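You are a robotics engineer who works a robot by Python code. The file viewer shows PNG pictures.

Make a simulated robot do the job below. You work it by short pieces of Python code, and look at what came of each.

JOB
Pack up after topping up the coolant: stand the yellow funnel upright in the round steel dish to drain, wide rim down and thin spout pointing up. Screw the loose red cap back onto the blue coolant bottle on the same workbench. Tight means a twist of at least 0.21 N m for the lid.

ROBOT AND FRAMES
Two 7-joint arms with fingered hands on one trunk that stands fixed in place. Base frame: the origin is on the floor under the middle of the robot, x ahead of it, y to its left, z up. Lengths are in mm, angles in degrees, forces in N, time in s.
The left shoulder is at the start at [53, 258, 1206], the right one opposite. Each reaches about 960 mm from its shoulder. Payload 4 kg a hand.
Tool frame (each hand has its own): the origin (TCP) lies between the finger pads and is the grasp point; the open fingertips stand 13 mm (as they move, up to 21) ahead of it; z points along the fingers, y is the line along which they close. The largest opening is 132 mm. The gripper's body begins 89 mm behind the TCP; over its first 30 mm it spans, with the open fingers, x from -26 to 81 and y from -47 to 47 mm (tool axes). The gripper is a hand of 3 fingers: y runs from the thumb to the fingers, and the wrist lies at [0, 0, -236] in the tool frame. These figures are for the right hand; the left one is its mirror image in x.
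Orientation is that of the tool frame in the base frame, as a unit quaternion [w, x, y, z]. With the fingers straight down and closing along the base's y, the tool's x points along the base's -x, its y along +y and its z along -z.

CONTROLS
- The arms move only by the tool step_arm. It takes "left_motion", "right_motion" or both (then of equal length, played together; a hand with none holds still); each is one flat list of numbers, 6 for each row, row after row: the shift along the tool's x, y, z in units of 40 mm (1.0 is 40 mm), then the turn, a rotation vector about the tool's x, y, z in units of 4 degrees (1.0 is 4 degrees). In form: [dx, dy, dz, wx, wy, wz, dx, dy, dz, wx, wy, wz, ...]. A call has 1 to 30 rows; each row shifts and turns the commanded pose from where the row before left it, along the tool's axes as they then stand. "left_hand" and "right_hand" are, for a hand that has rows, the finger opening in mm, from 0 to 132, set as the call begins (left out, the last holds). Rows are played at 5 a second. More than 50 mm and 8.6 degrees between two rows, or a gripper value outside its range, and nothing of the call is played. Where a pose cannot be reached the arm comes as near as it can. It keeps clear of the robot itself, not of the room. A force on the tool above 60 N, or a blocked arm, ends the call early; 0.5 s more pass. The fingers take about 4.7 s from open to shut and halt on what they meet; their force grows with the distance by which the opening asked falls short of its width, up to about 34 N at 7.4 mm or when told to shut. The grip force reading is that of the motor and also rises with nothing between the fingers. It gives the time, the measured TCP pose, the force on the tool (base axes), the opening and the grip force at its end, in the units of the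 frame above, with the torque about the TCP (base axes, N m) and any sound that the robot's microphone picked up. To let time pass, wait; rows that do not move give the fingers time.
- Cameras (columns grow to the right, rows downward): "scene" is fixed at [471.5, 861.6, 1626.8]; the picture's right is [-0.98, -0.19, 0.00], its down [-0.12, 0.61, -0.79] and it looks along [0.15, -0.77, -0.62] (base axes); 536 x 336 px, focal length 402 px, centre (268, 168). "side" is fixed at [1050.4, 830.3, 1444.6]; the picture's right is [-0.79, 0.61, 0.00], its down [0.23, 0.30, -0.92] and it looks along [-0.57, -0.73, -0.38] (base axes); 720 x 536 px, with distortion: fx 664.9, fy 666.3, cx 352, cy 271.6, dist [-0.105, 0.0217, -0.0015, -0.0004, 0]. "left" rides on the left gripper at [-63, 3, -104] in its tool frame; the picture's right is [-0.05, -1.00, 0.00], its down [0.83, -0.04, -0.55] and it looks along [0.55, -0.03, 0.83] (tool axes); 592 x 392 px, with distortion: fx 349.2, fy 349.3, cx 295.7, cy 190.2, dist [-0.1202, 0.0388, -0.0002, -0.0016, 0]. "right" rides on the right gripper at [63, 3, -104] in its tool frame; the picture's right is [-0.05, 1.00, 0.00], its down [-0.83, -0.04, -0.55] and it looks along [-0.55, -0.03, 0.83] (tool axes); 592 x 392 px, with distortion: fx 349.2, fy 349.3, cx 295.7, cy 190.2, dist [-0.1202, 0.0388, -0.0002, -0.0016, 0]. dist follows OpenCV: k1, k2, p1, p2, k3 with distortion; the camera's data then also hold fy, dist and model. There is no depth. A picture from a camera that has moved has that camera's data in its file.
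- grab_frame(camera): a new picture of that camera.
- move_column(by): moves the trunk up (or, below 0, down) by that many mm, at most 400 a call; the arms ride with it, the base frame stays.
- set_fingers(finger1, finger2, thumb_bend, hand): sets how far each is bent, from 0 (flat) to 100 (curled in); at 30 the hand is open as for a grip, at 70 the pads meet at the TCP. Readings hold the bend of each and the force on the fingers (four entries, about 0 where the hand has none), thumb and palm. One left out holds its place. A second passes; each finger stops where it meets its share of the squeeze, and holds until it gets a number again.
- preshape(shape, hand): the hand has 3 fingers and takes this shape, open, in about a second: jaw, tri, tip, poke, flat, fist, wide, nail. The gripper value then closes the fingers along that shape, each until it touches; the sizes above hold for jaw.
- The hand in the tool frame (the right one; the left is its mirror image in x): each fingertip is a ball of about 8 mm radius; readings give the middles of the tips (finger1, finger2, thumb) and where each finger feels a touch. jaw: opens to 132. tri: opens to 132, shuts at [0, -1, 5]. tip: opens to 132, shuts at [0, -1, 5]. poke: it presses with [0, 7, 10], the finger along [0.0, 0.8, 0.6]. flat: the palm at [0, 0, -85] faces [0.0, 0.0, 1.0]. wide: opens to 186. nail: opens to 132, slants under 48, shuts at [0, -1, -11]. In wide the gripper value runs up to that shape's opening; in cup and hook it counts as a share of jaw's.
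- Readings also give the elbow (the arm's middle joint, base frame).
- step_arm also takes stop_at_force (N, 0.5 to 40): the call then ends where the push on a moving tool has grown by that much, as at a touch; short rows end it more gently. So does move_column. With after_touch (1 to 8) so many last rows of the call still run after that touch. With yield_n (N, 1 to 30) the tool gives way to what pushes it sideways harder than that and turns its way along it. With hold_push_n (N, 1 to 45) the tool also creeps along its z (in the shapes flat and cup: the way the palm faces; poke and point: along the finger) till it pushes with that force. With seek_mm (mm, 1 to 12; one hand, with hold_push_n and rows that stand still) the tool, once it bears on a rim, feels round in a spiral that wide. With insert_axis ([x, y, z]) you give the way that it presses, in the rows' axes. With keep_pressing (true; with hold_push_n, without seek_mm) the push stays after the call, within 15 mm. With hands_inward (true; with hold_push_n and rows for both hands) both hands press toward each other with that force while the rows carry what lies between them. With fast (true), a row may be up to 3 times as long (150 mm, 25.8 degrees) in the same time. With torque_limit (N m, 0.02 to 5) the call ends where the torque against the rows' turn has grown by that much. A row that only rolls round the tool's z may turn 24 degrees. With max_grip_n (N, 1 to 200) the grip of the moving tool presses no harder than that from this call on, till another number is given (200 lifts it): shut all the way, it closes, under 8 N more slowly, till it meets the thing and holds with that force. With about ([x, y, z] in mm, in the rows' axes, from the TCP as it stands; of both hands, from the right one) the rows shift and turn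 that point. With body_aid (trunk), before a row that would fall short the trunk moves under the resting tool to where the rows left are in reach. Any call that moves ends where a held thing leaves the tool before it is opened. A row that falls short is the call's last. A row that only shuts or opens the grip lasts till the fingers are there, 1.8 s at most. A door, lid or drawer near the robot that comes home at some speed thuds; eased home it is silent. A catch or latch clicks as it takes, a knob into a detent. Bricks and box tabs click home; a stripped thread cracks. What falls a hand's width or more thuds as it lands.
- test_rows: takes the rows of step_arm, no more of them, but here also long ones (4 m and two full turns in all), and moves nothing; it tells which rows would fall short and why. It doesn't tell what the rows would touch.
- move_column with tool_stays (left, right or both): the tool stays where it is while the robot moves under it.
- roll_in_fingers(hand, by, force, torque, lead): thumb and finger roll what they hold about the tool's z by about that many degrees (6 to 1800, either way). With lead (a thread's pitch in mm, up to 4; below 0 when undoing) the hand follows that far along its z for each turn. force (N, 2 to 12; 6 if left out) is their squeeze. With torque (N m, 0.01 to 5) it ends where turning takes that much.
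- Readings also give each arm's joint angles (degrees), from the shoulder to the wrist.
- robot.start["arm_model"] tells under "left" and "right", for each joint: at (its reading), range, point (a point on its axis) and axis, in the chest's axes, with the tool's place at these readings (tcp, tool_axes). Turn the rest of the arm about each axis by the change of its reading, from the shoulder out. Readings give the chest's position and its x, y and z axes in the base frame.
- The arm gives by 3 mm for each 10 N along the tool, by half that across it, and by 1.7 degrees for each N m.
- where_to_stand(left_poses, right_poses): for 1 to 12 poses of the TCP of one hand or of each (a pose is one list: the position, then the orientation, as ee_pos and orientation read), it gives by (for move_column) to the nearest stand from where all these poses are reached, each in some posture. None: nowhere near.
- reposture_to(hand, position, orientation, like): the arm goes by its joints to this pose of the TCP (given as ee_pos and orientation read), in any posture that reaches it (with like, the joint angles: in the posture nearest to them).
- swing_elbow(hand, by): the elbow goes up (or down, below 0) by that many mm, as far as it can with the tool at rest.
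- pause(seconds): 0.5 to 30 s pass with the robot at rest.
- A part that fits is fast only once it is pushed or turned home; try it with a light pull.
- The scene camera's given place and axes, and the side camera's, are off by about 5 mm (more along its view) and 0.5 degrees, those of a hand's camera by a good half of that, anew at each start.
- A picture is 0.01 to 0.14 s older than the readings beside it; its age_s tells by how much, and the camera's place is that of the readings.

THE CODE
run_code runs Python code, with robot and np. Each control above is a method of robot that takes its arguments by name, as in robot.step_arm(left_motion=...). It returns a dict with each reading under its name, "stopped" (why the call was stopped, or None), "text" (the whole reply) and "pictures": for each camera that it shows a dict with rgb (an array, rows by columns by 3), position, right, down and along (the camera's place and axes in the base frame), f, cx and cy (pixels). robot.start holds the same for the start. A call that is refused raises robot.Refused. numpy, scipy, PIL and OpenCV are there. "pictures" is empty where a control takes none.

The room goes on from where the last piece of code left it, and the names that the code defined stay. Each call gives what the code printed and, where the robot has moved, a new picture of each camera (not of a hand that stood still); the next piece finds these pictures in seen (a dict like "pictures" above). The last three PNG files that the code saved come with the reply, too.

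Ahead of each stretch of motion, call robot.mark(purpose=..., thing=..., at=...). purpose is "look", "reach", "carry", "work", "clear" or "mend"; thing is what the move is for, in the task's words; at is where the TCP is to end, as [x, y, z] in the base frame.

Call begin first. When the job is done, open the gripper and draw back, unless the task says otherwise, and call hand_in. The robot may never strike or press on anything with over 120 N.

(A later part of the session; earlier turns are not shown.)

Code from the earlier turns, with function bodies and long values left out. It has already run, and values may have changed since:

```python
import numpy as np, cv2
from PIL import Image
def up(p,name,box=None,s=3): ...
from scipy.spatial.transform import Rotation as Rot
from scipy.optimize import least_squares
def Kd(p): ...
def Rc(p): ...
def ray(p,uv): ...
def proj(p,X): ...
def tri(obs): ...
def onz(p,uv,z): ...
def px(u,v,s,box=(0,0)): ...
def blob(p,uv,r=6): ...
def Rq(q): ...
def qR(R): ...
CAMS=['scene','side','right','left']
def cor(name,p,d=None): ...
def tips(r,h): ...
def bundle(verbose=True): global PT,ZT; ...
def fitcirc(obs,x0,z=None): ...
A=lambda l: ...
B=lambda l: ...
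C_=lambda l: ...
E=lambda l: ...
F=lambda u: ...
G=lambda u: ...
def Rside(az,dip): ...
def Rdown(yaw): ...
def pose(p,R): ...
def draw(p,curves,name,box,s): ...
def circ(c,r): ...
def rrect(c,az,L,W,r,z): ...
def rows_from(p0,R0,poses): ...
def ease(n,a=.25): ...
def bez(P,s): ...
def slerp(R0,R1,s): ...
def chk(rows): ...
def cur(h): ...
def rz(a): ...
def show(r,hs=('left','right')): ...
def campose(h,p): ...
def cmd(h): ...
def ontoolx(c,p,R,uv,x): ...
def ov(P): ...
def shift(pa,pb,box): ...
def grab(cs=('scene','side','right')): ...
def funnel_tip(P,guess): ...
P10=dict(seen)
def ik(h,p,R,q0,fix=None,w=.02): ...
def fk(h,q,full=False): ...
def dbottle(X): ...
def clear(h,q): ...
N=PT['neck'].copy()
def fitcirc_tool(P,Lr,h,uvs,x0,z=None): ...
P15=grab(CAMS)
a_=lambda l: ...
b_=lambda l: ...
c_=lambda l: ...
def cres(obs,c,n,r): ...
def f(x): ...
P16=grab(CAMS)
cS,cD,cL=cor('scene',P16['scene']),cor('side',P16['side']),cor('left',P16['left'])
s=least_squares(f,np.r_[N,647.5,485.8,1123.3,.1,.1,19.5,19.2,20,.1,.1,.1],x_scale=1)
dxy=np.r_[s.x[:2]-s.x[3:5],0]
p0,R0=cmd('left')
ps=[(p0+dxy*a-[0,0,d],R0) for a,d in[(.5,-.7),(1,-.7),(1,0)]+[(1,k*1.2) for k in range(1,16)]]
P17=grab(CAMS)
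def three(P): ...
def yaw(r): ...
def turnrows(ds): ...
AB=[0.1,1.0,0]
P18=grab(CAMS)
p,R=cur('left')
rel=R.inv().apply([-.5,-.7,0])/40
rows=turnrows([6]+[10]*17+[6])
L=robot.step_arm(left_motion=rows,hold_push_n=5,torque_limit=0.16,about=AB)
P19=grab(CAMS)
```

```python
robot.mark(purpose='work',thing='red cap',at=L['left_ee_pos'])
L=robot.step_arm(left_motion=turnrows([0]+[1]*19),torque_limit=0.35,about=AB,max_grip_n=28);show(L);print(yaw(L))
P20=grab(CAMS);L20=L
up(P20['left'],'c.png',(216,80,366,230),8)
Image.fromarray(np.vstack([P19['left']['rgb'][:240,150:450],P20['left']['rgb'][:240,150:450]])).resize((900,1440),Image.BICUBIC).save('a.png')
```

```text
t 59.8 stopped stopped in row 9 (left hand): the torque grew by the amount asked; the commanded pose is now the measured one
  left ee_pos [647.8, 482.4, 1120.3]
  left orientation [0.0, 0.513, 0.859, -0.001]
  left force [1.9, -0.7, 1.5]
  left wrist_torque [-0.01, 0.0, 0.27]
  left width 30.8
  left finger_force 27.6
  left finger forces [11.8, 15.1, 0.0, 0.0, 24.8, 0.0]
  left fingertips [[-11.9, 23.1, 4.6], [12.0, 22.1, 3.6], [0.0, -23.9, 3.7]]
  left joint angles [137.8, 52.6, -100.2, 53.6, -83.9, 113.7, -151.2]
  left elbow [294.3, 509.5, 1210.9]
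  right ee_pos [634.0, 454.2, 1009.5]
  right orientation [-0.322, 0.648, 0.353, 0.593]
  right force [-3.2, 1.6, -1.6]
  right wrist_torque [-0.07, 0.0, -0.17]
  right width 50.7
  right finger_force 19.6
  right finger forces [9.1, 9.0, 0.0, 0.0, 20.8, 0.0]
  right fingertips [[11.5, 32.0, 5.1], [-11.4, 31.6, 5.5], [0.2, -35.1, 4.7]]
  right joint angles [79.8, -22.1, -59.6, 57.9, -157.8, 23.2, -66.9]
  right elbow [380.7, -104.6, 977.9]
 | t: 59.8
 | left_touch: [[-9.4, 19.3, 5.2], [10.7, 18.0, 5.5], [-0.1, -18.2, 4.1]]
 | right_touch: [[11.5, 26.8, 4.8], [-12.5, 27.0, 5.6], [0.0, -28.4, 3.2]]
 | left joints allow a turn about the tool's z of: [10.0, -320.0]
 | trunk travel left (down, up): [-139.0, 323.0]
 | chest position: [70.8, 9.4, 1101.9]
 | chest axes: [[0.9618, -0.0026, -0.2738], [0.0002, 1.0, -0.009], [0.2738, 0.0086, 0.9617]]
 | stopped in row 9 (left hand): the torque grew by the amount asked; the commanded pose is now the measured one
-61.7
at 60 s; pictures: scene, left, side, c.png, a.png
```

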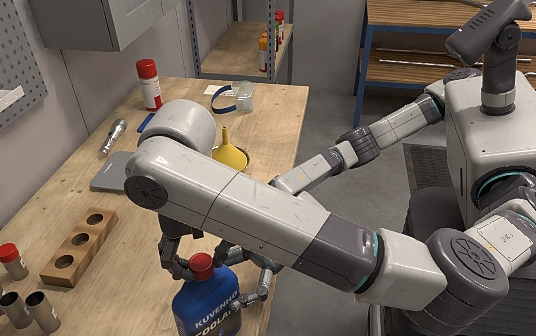

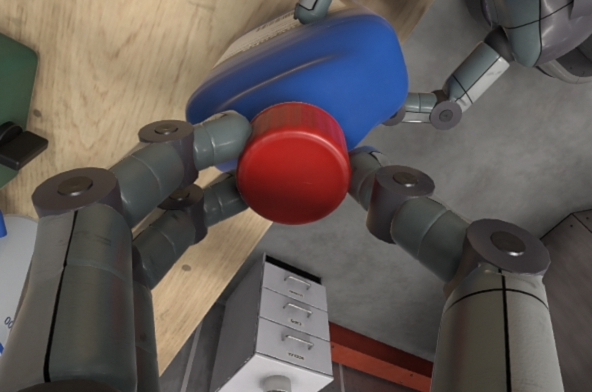

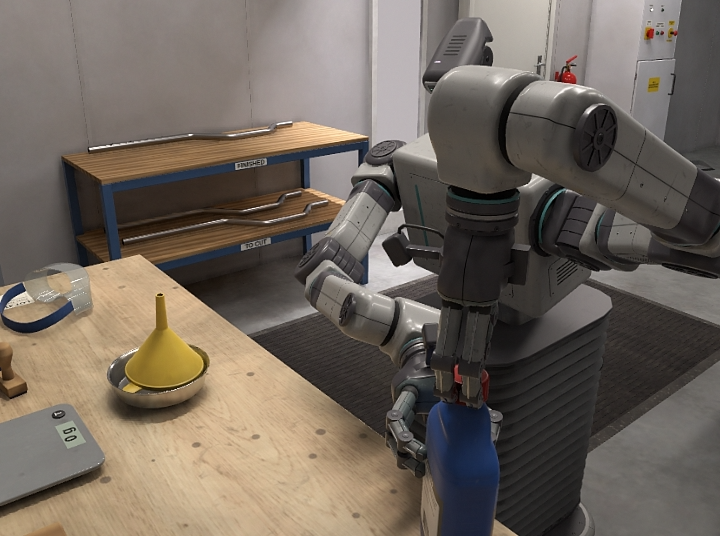

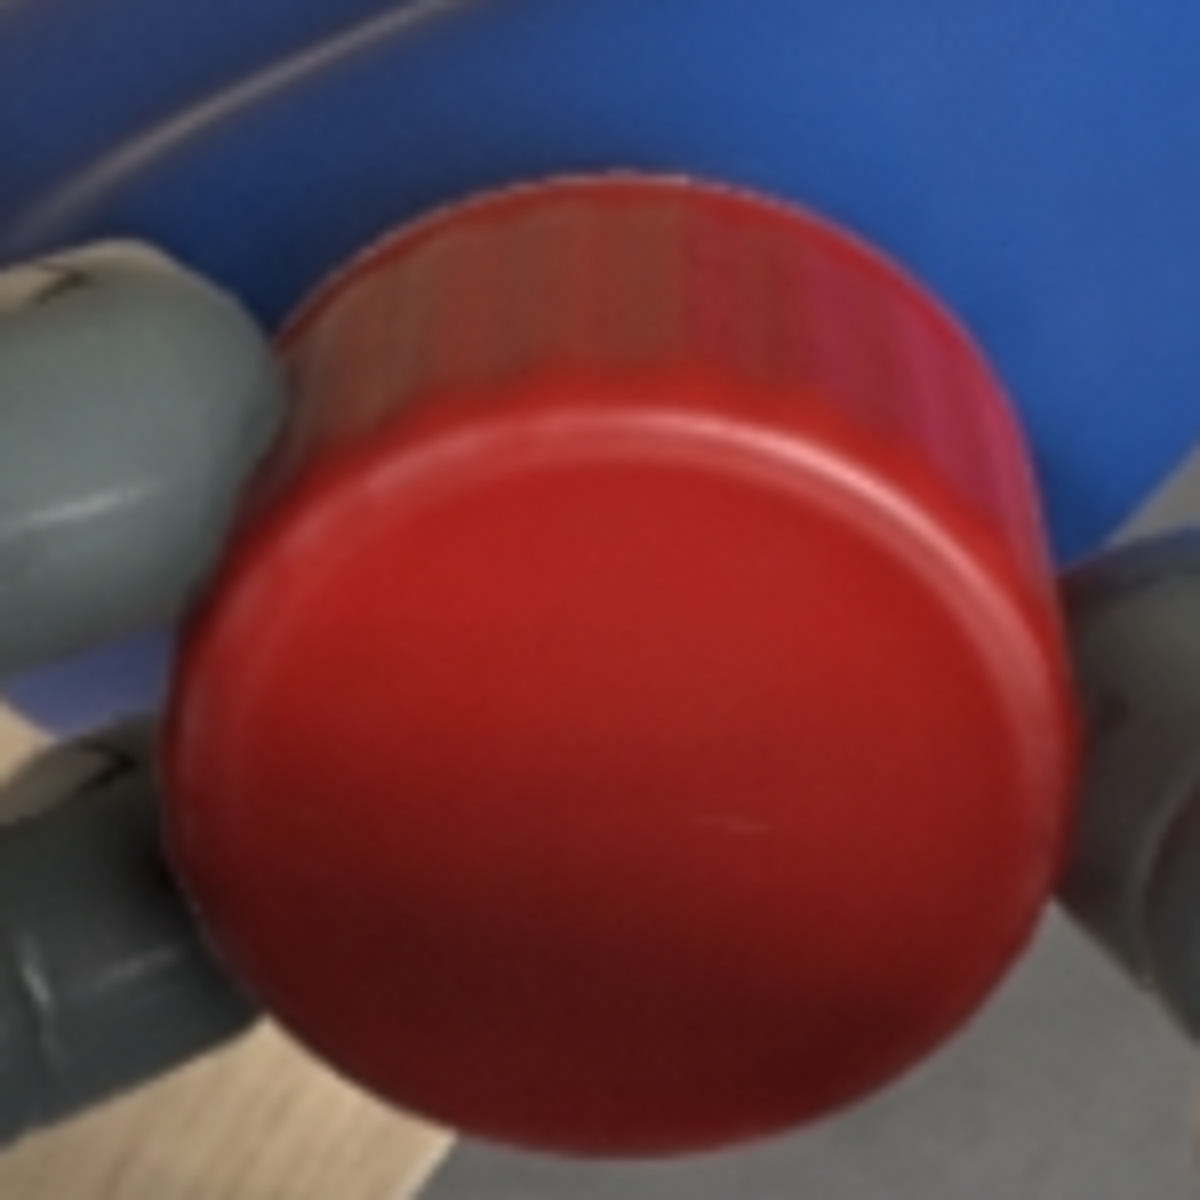

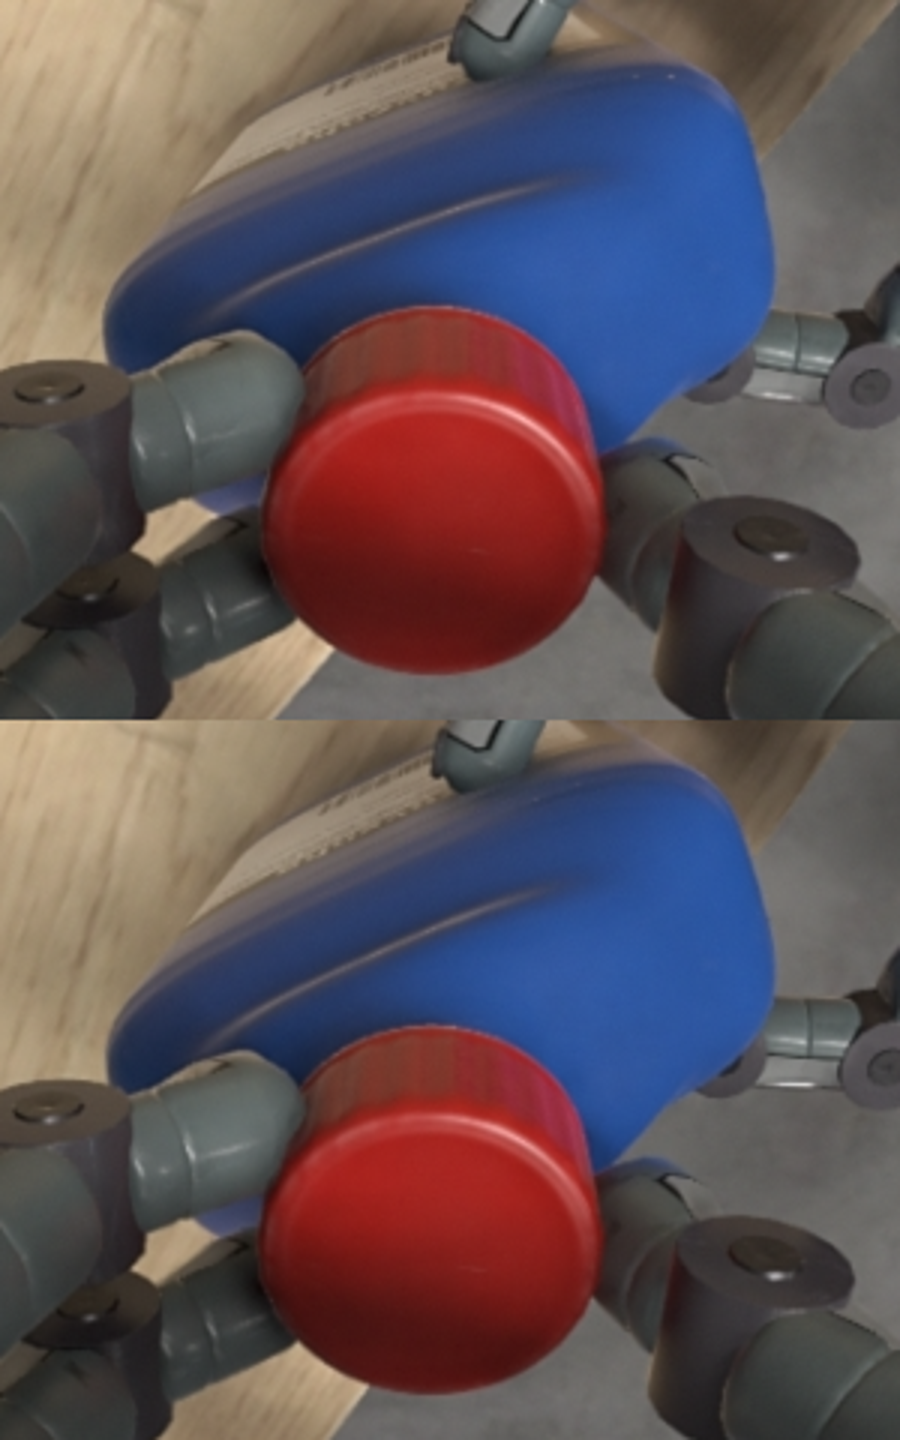

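```python
L=robot.step_arm(left_motion=turnrows([.7,.7,.7]),torque_limit=0.11,about=AB);show(L);print(yaw(L))
P21=grab(CAMS);L21=L
```

```text
t 60.6 stopped None
  left ee_pos [648.0, 481.9, 1120.2]
  left orientation [0.0, 0.525, 0.851, -0.002]
  left force [2.2, -2.0, 0.8]
  left wrist_torque [0.02, -0.01, 0.35]
  left width 30.8
  left finger_force 28.2
  left finger forces [11.8, 15.0, 0.1, 0.1, 24.7, 0.0]
  left fingertips [[-11.9, 23.1, 4.6], [12.0, 22.1, 3.6], [0.0, -23.9, 3.7]]
  left joint angles [137.7, 52.5, -100.1, 53.5, -83.9, 113.8, -152.9]
  left elbow [294.3, 509.5, 1210.9]
  right ee_pos [634.0, 453.9, 1009.4]
  right orientation [-0.321, 0.648, 0.353, 0.594]
  right force [-3.2, 2.7, -4.0]
  right wrist_torque [-0.03, 0.0, -0.15]
  right width 50.7
  right finger_force 20.1
  right finger forces [8.8, 8.2, 0.0, 0.0, 21.4, 0.0]
  right fingertips [[11.5, 32.0, 5.1], [-11.4, 31.6, 5.5], [0.2, -35.1, 4.7]]
  right joint angles [79.7, -22.0, -59.5, 58.0, -157.9, 23.3, -66.8]
  right elbow [380.3, -108.2, 974.6]
 | t: 60.6
 | left_touch: [[-8.8, 19.3, 5.4], [10.7, 17.7, 4.9], [-0.4, -18.6, 4.2]]
 | right_touch: [[11.9, 27.2, 5.1], [-11.5, 26.6, 4.7], [0.1, -28.9, 3.7]]
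 | left joints allow a turn about the tool's z of: [10.0, -330.0]
 | trunk travel left (down, up): [-139.0, 323.0]
 | chest position: [70.7, 9.5, 1101.9]
 | chest axes: [[0.9618, -0.0025, -0.2737], [0.0, 1.0, -0.0091], [0.2737, 0.0088, 0.9618]]
-63.3
at 61 s; pictures: scene, side
```

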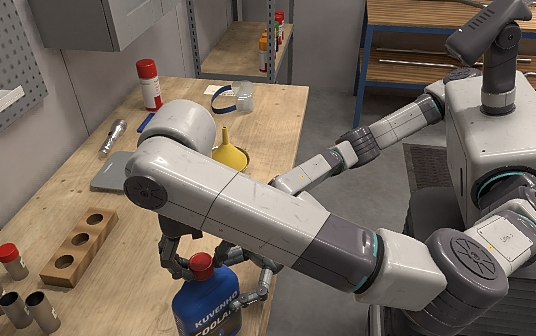

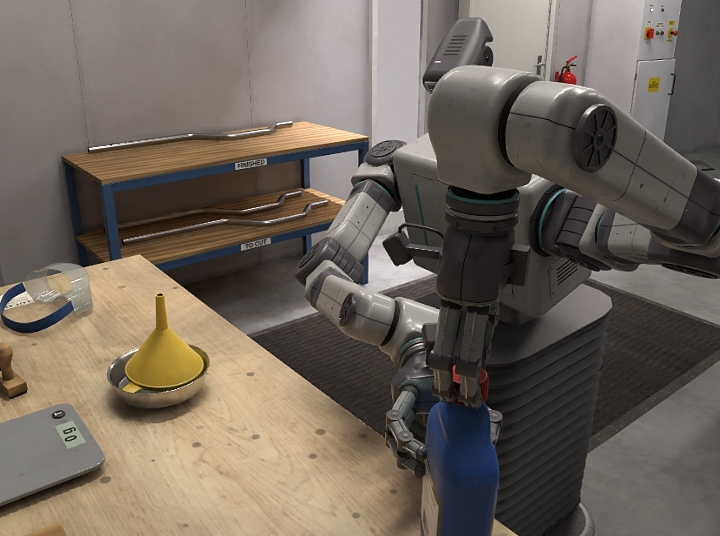

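```python
pl,Rl=cmd('left');pr,Rr=cmd('right')
gl=pl+[-45,10,95];gr=pr-Rr.apply([0,0,115])
tilt=Rot.from_rotvec(np.radians(-14)*rz(15).apply([0,1,0]))
def plan(pl,Rl,pr,Rr):
    PL=[(bez([pl,pl+[0,0,70],gl],s),slerp(Rl,tilt*Rl,s)) for s in np.r_[ease(9,.35),np.ones(4)]]
    PR=[(pr+(gr-pr)*s,Rr) for s in np.r_[np.zeros(5),ease(8,.4)]]
    return np.round(rows_from(pl,Rl,PL),6).tolist(),np.round(rows_from(pr,Rr,PR),6).tolist()
rl,rr=plan(pl,Rl,pr,Rr)
t=robot.test_rows(left_motion=rl,right_motion=rr)['text'];print(t)
assert t.startswith('every')
robot.mark(purpose='clear',thing='red cap and blue coolant bottle',at=gl.tolist())
L=robot.step_arm(left_motion=[0]*6,left_hand=64);print(L['stopped'],L['left_width'],L['left_finger forces'],L['right_force'])
assert L['left_width']>55
L=robot.step_arm(left_motion=rl,right_motion=rr,left_hand=90,right_hand=100);show(L)
P22=grab(CAMS)
up(P22['side'],'a.png',(405,340,535,536),6);up(P22['side'],'b.png',(95,280,225,420),8);up(P22['left'],'c.png',s=2)
print('funnel',shift(P10['side'],P22['side'],(120,325,210,410)),shift(P10['side'],P22['side'],(152,290,168,325)))
```

```text
every row is in reach
left fingertips at the last pose, as now bent (base frame): [[628.0, 493.0, 1216.0], [617.0, 514.0, 1214.0], [582.0, 484.0, 1205.0]]
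right fingertips at the last pose, as now bent (base frame): [[601.0, 346.0, 1032.0], [600.0, 345.0, 1008.0], [543.0, 381.0, 1020.0]]
None 63.8 [0.1, 0.0, 0.0, 0.0, 0.1, 0.0] [0.3, -1.8, -1.1]
t 65.3 stopped None
  left ee_pos [600.8, 492.9, 1215.3]
  left orientation [0.085, 0.529, 0.84, 0.085]
  left force [0.0, 0.3, 0.4]
  left wrist_torque [0.01, -0.01, -0.02]
  left width 88.1
  left finger_force 0.0
  left finger forces [0.0, 0.0, 0.1, 0.0, 0.0, 0.1]
  left fingertips [[-12.3, 52.8, 5.3], [12.0, 52.5, 5.2], [0.0, -54.3, 3.8]]
  left joint angles [148.5, 59.8, -95.4, 65.1, -88.8, 114.5, -150.7]
  left elbow [242.3, 536.0, 1227.6]
  right ee_pos [570.4, 357.8, 1020.3]
  right orientation [-0.325, 0.646, 0.355, 0.592]
  right force [0.1, -0.7, -1.4]
  right wrist_torque [0.03, 0.01, -0.01]
  right width 98.3
  right finger_force 0.1
  right finger forces [0.1, 0.1, 0.0, 0.1, 0.1, 0.1]
  right fingertips [[11.9, 57.1, 4.8], [-11.4, 58.3, 4.5], [0.1, -59.2, 3.7]]
  right joint angles [69.7, -5.9, -58.4, 91.6, -161.4, 38.2, -63.6]
  right elbow [379.1, -195.2, 910.3]
 | t: 65.3
 | left joints allow a turn about the tool's z of: [20.0, -320.0]
 | right joints allow a turn about the tool's z of: [50.0, -130.0]
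 | trunk travel left (down, up): [-139.0, 323.0]
 | chest position: [71.1, 9.4, 1101.4]
 | chest axes: [[0.962, -0.0024, -0.273], [0.0001, 1.0, -0.0084], [0.273, 0.008, 0.962]]
funnel (array([-0.02,  0.01]), 0.972) (array([ 0.01, -0.02]), 0.999)
at 65 s; pictures: scene, right, left, side, a.png, b.png, c.png
```

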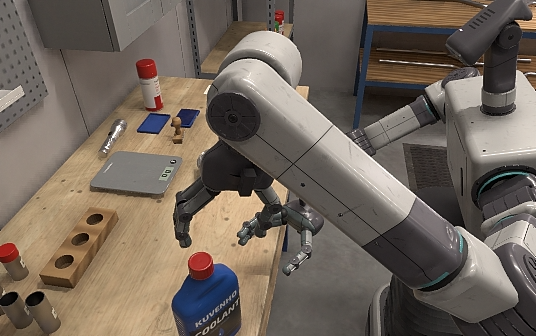

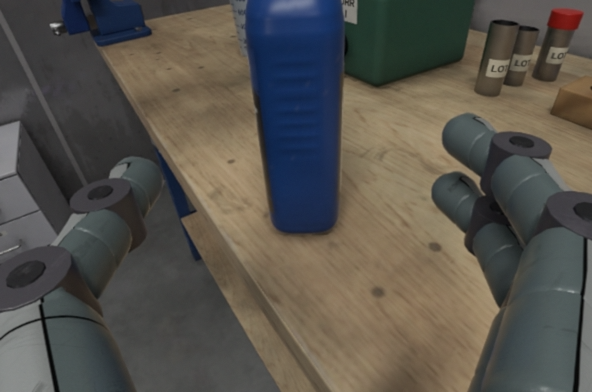

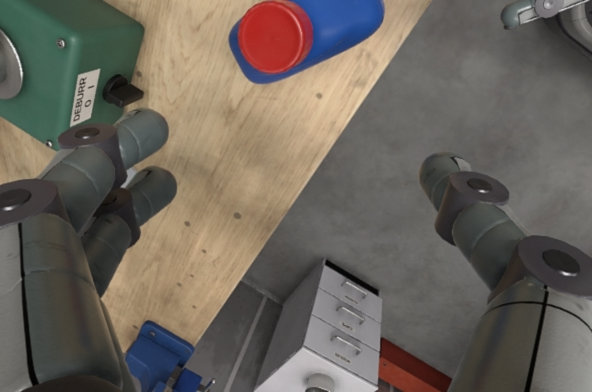

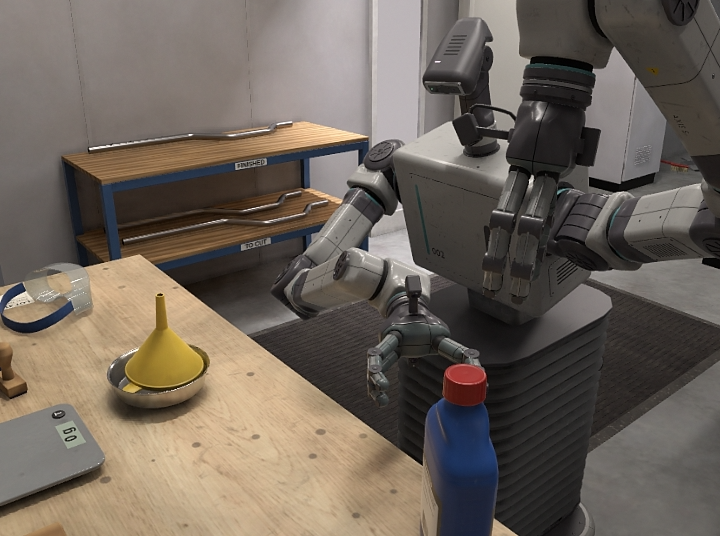

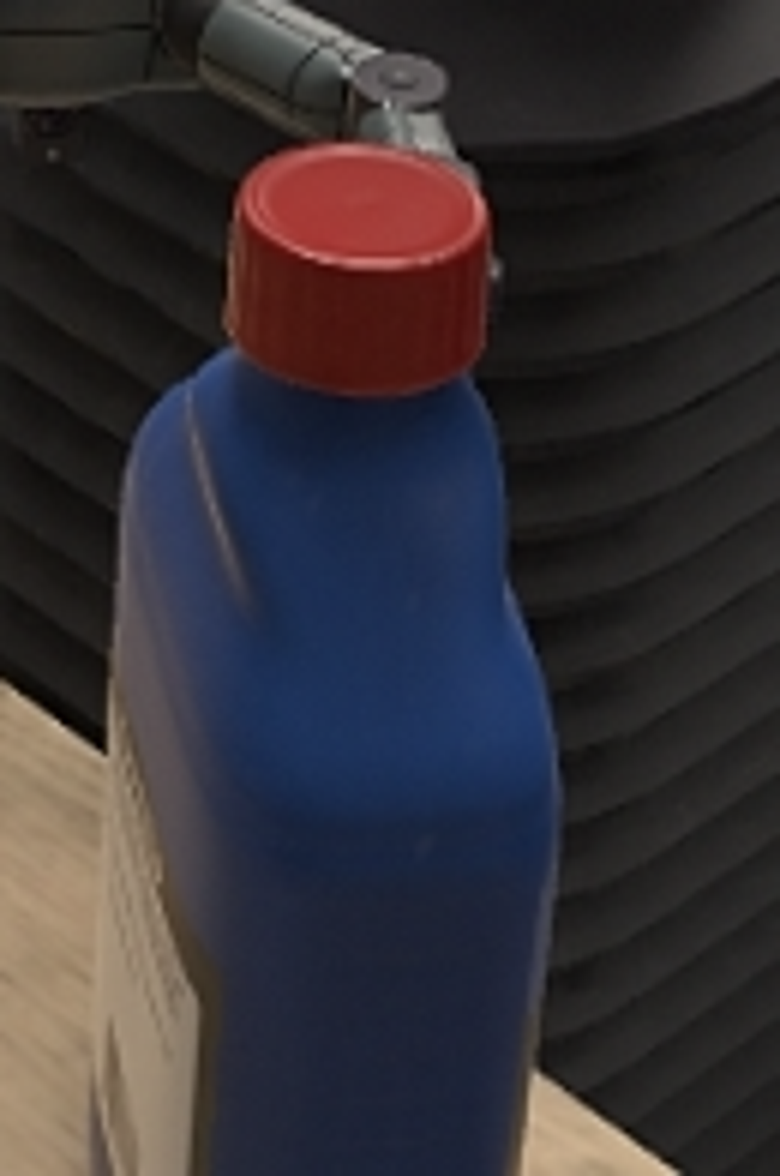

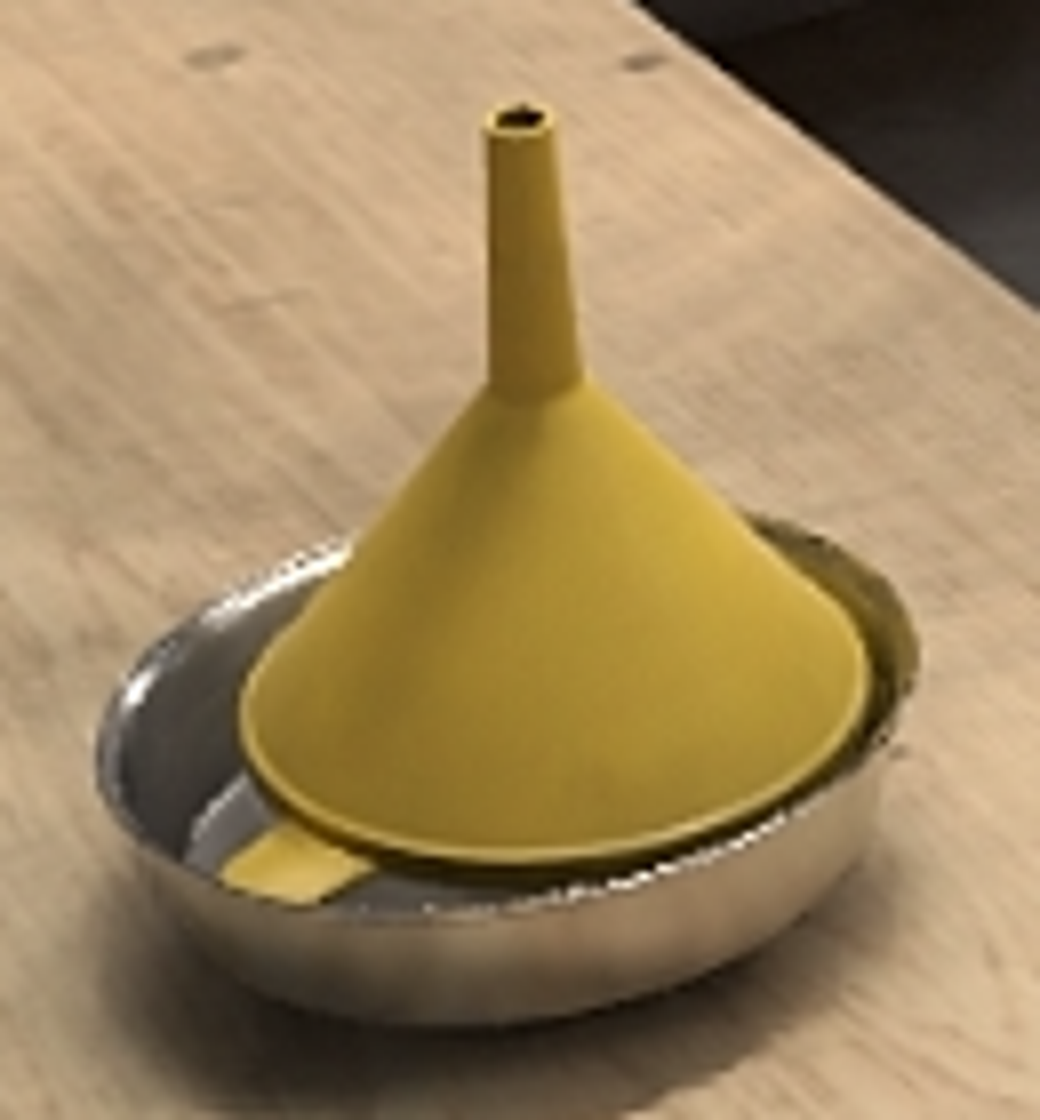

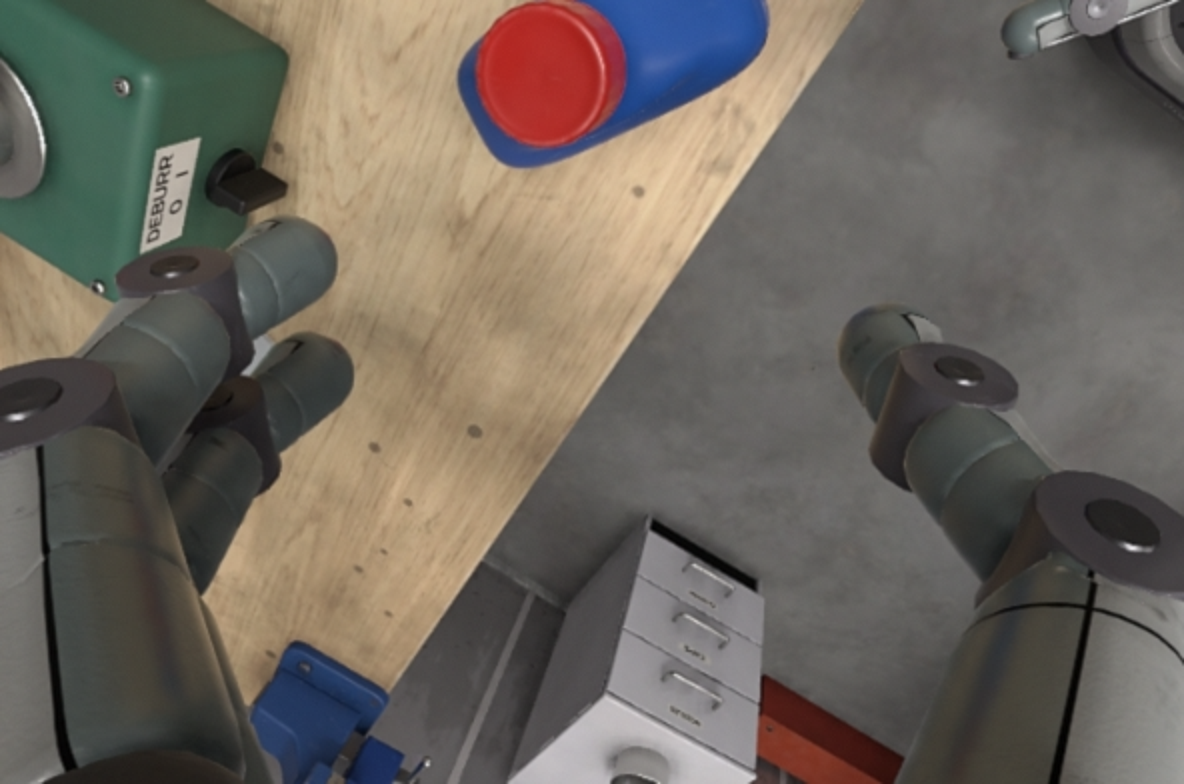

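Request:
hand_in()

```text
Handed in.
```

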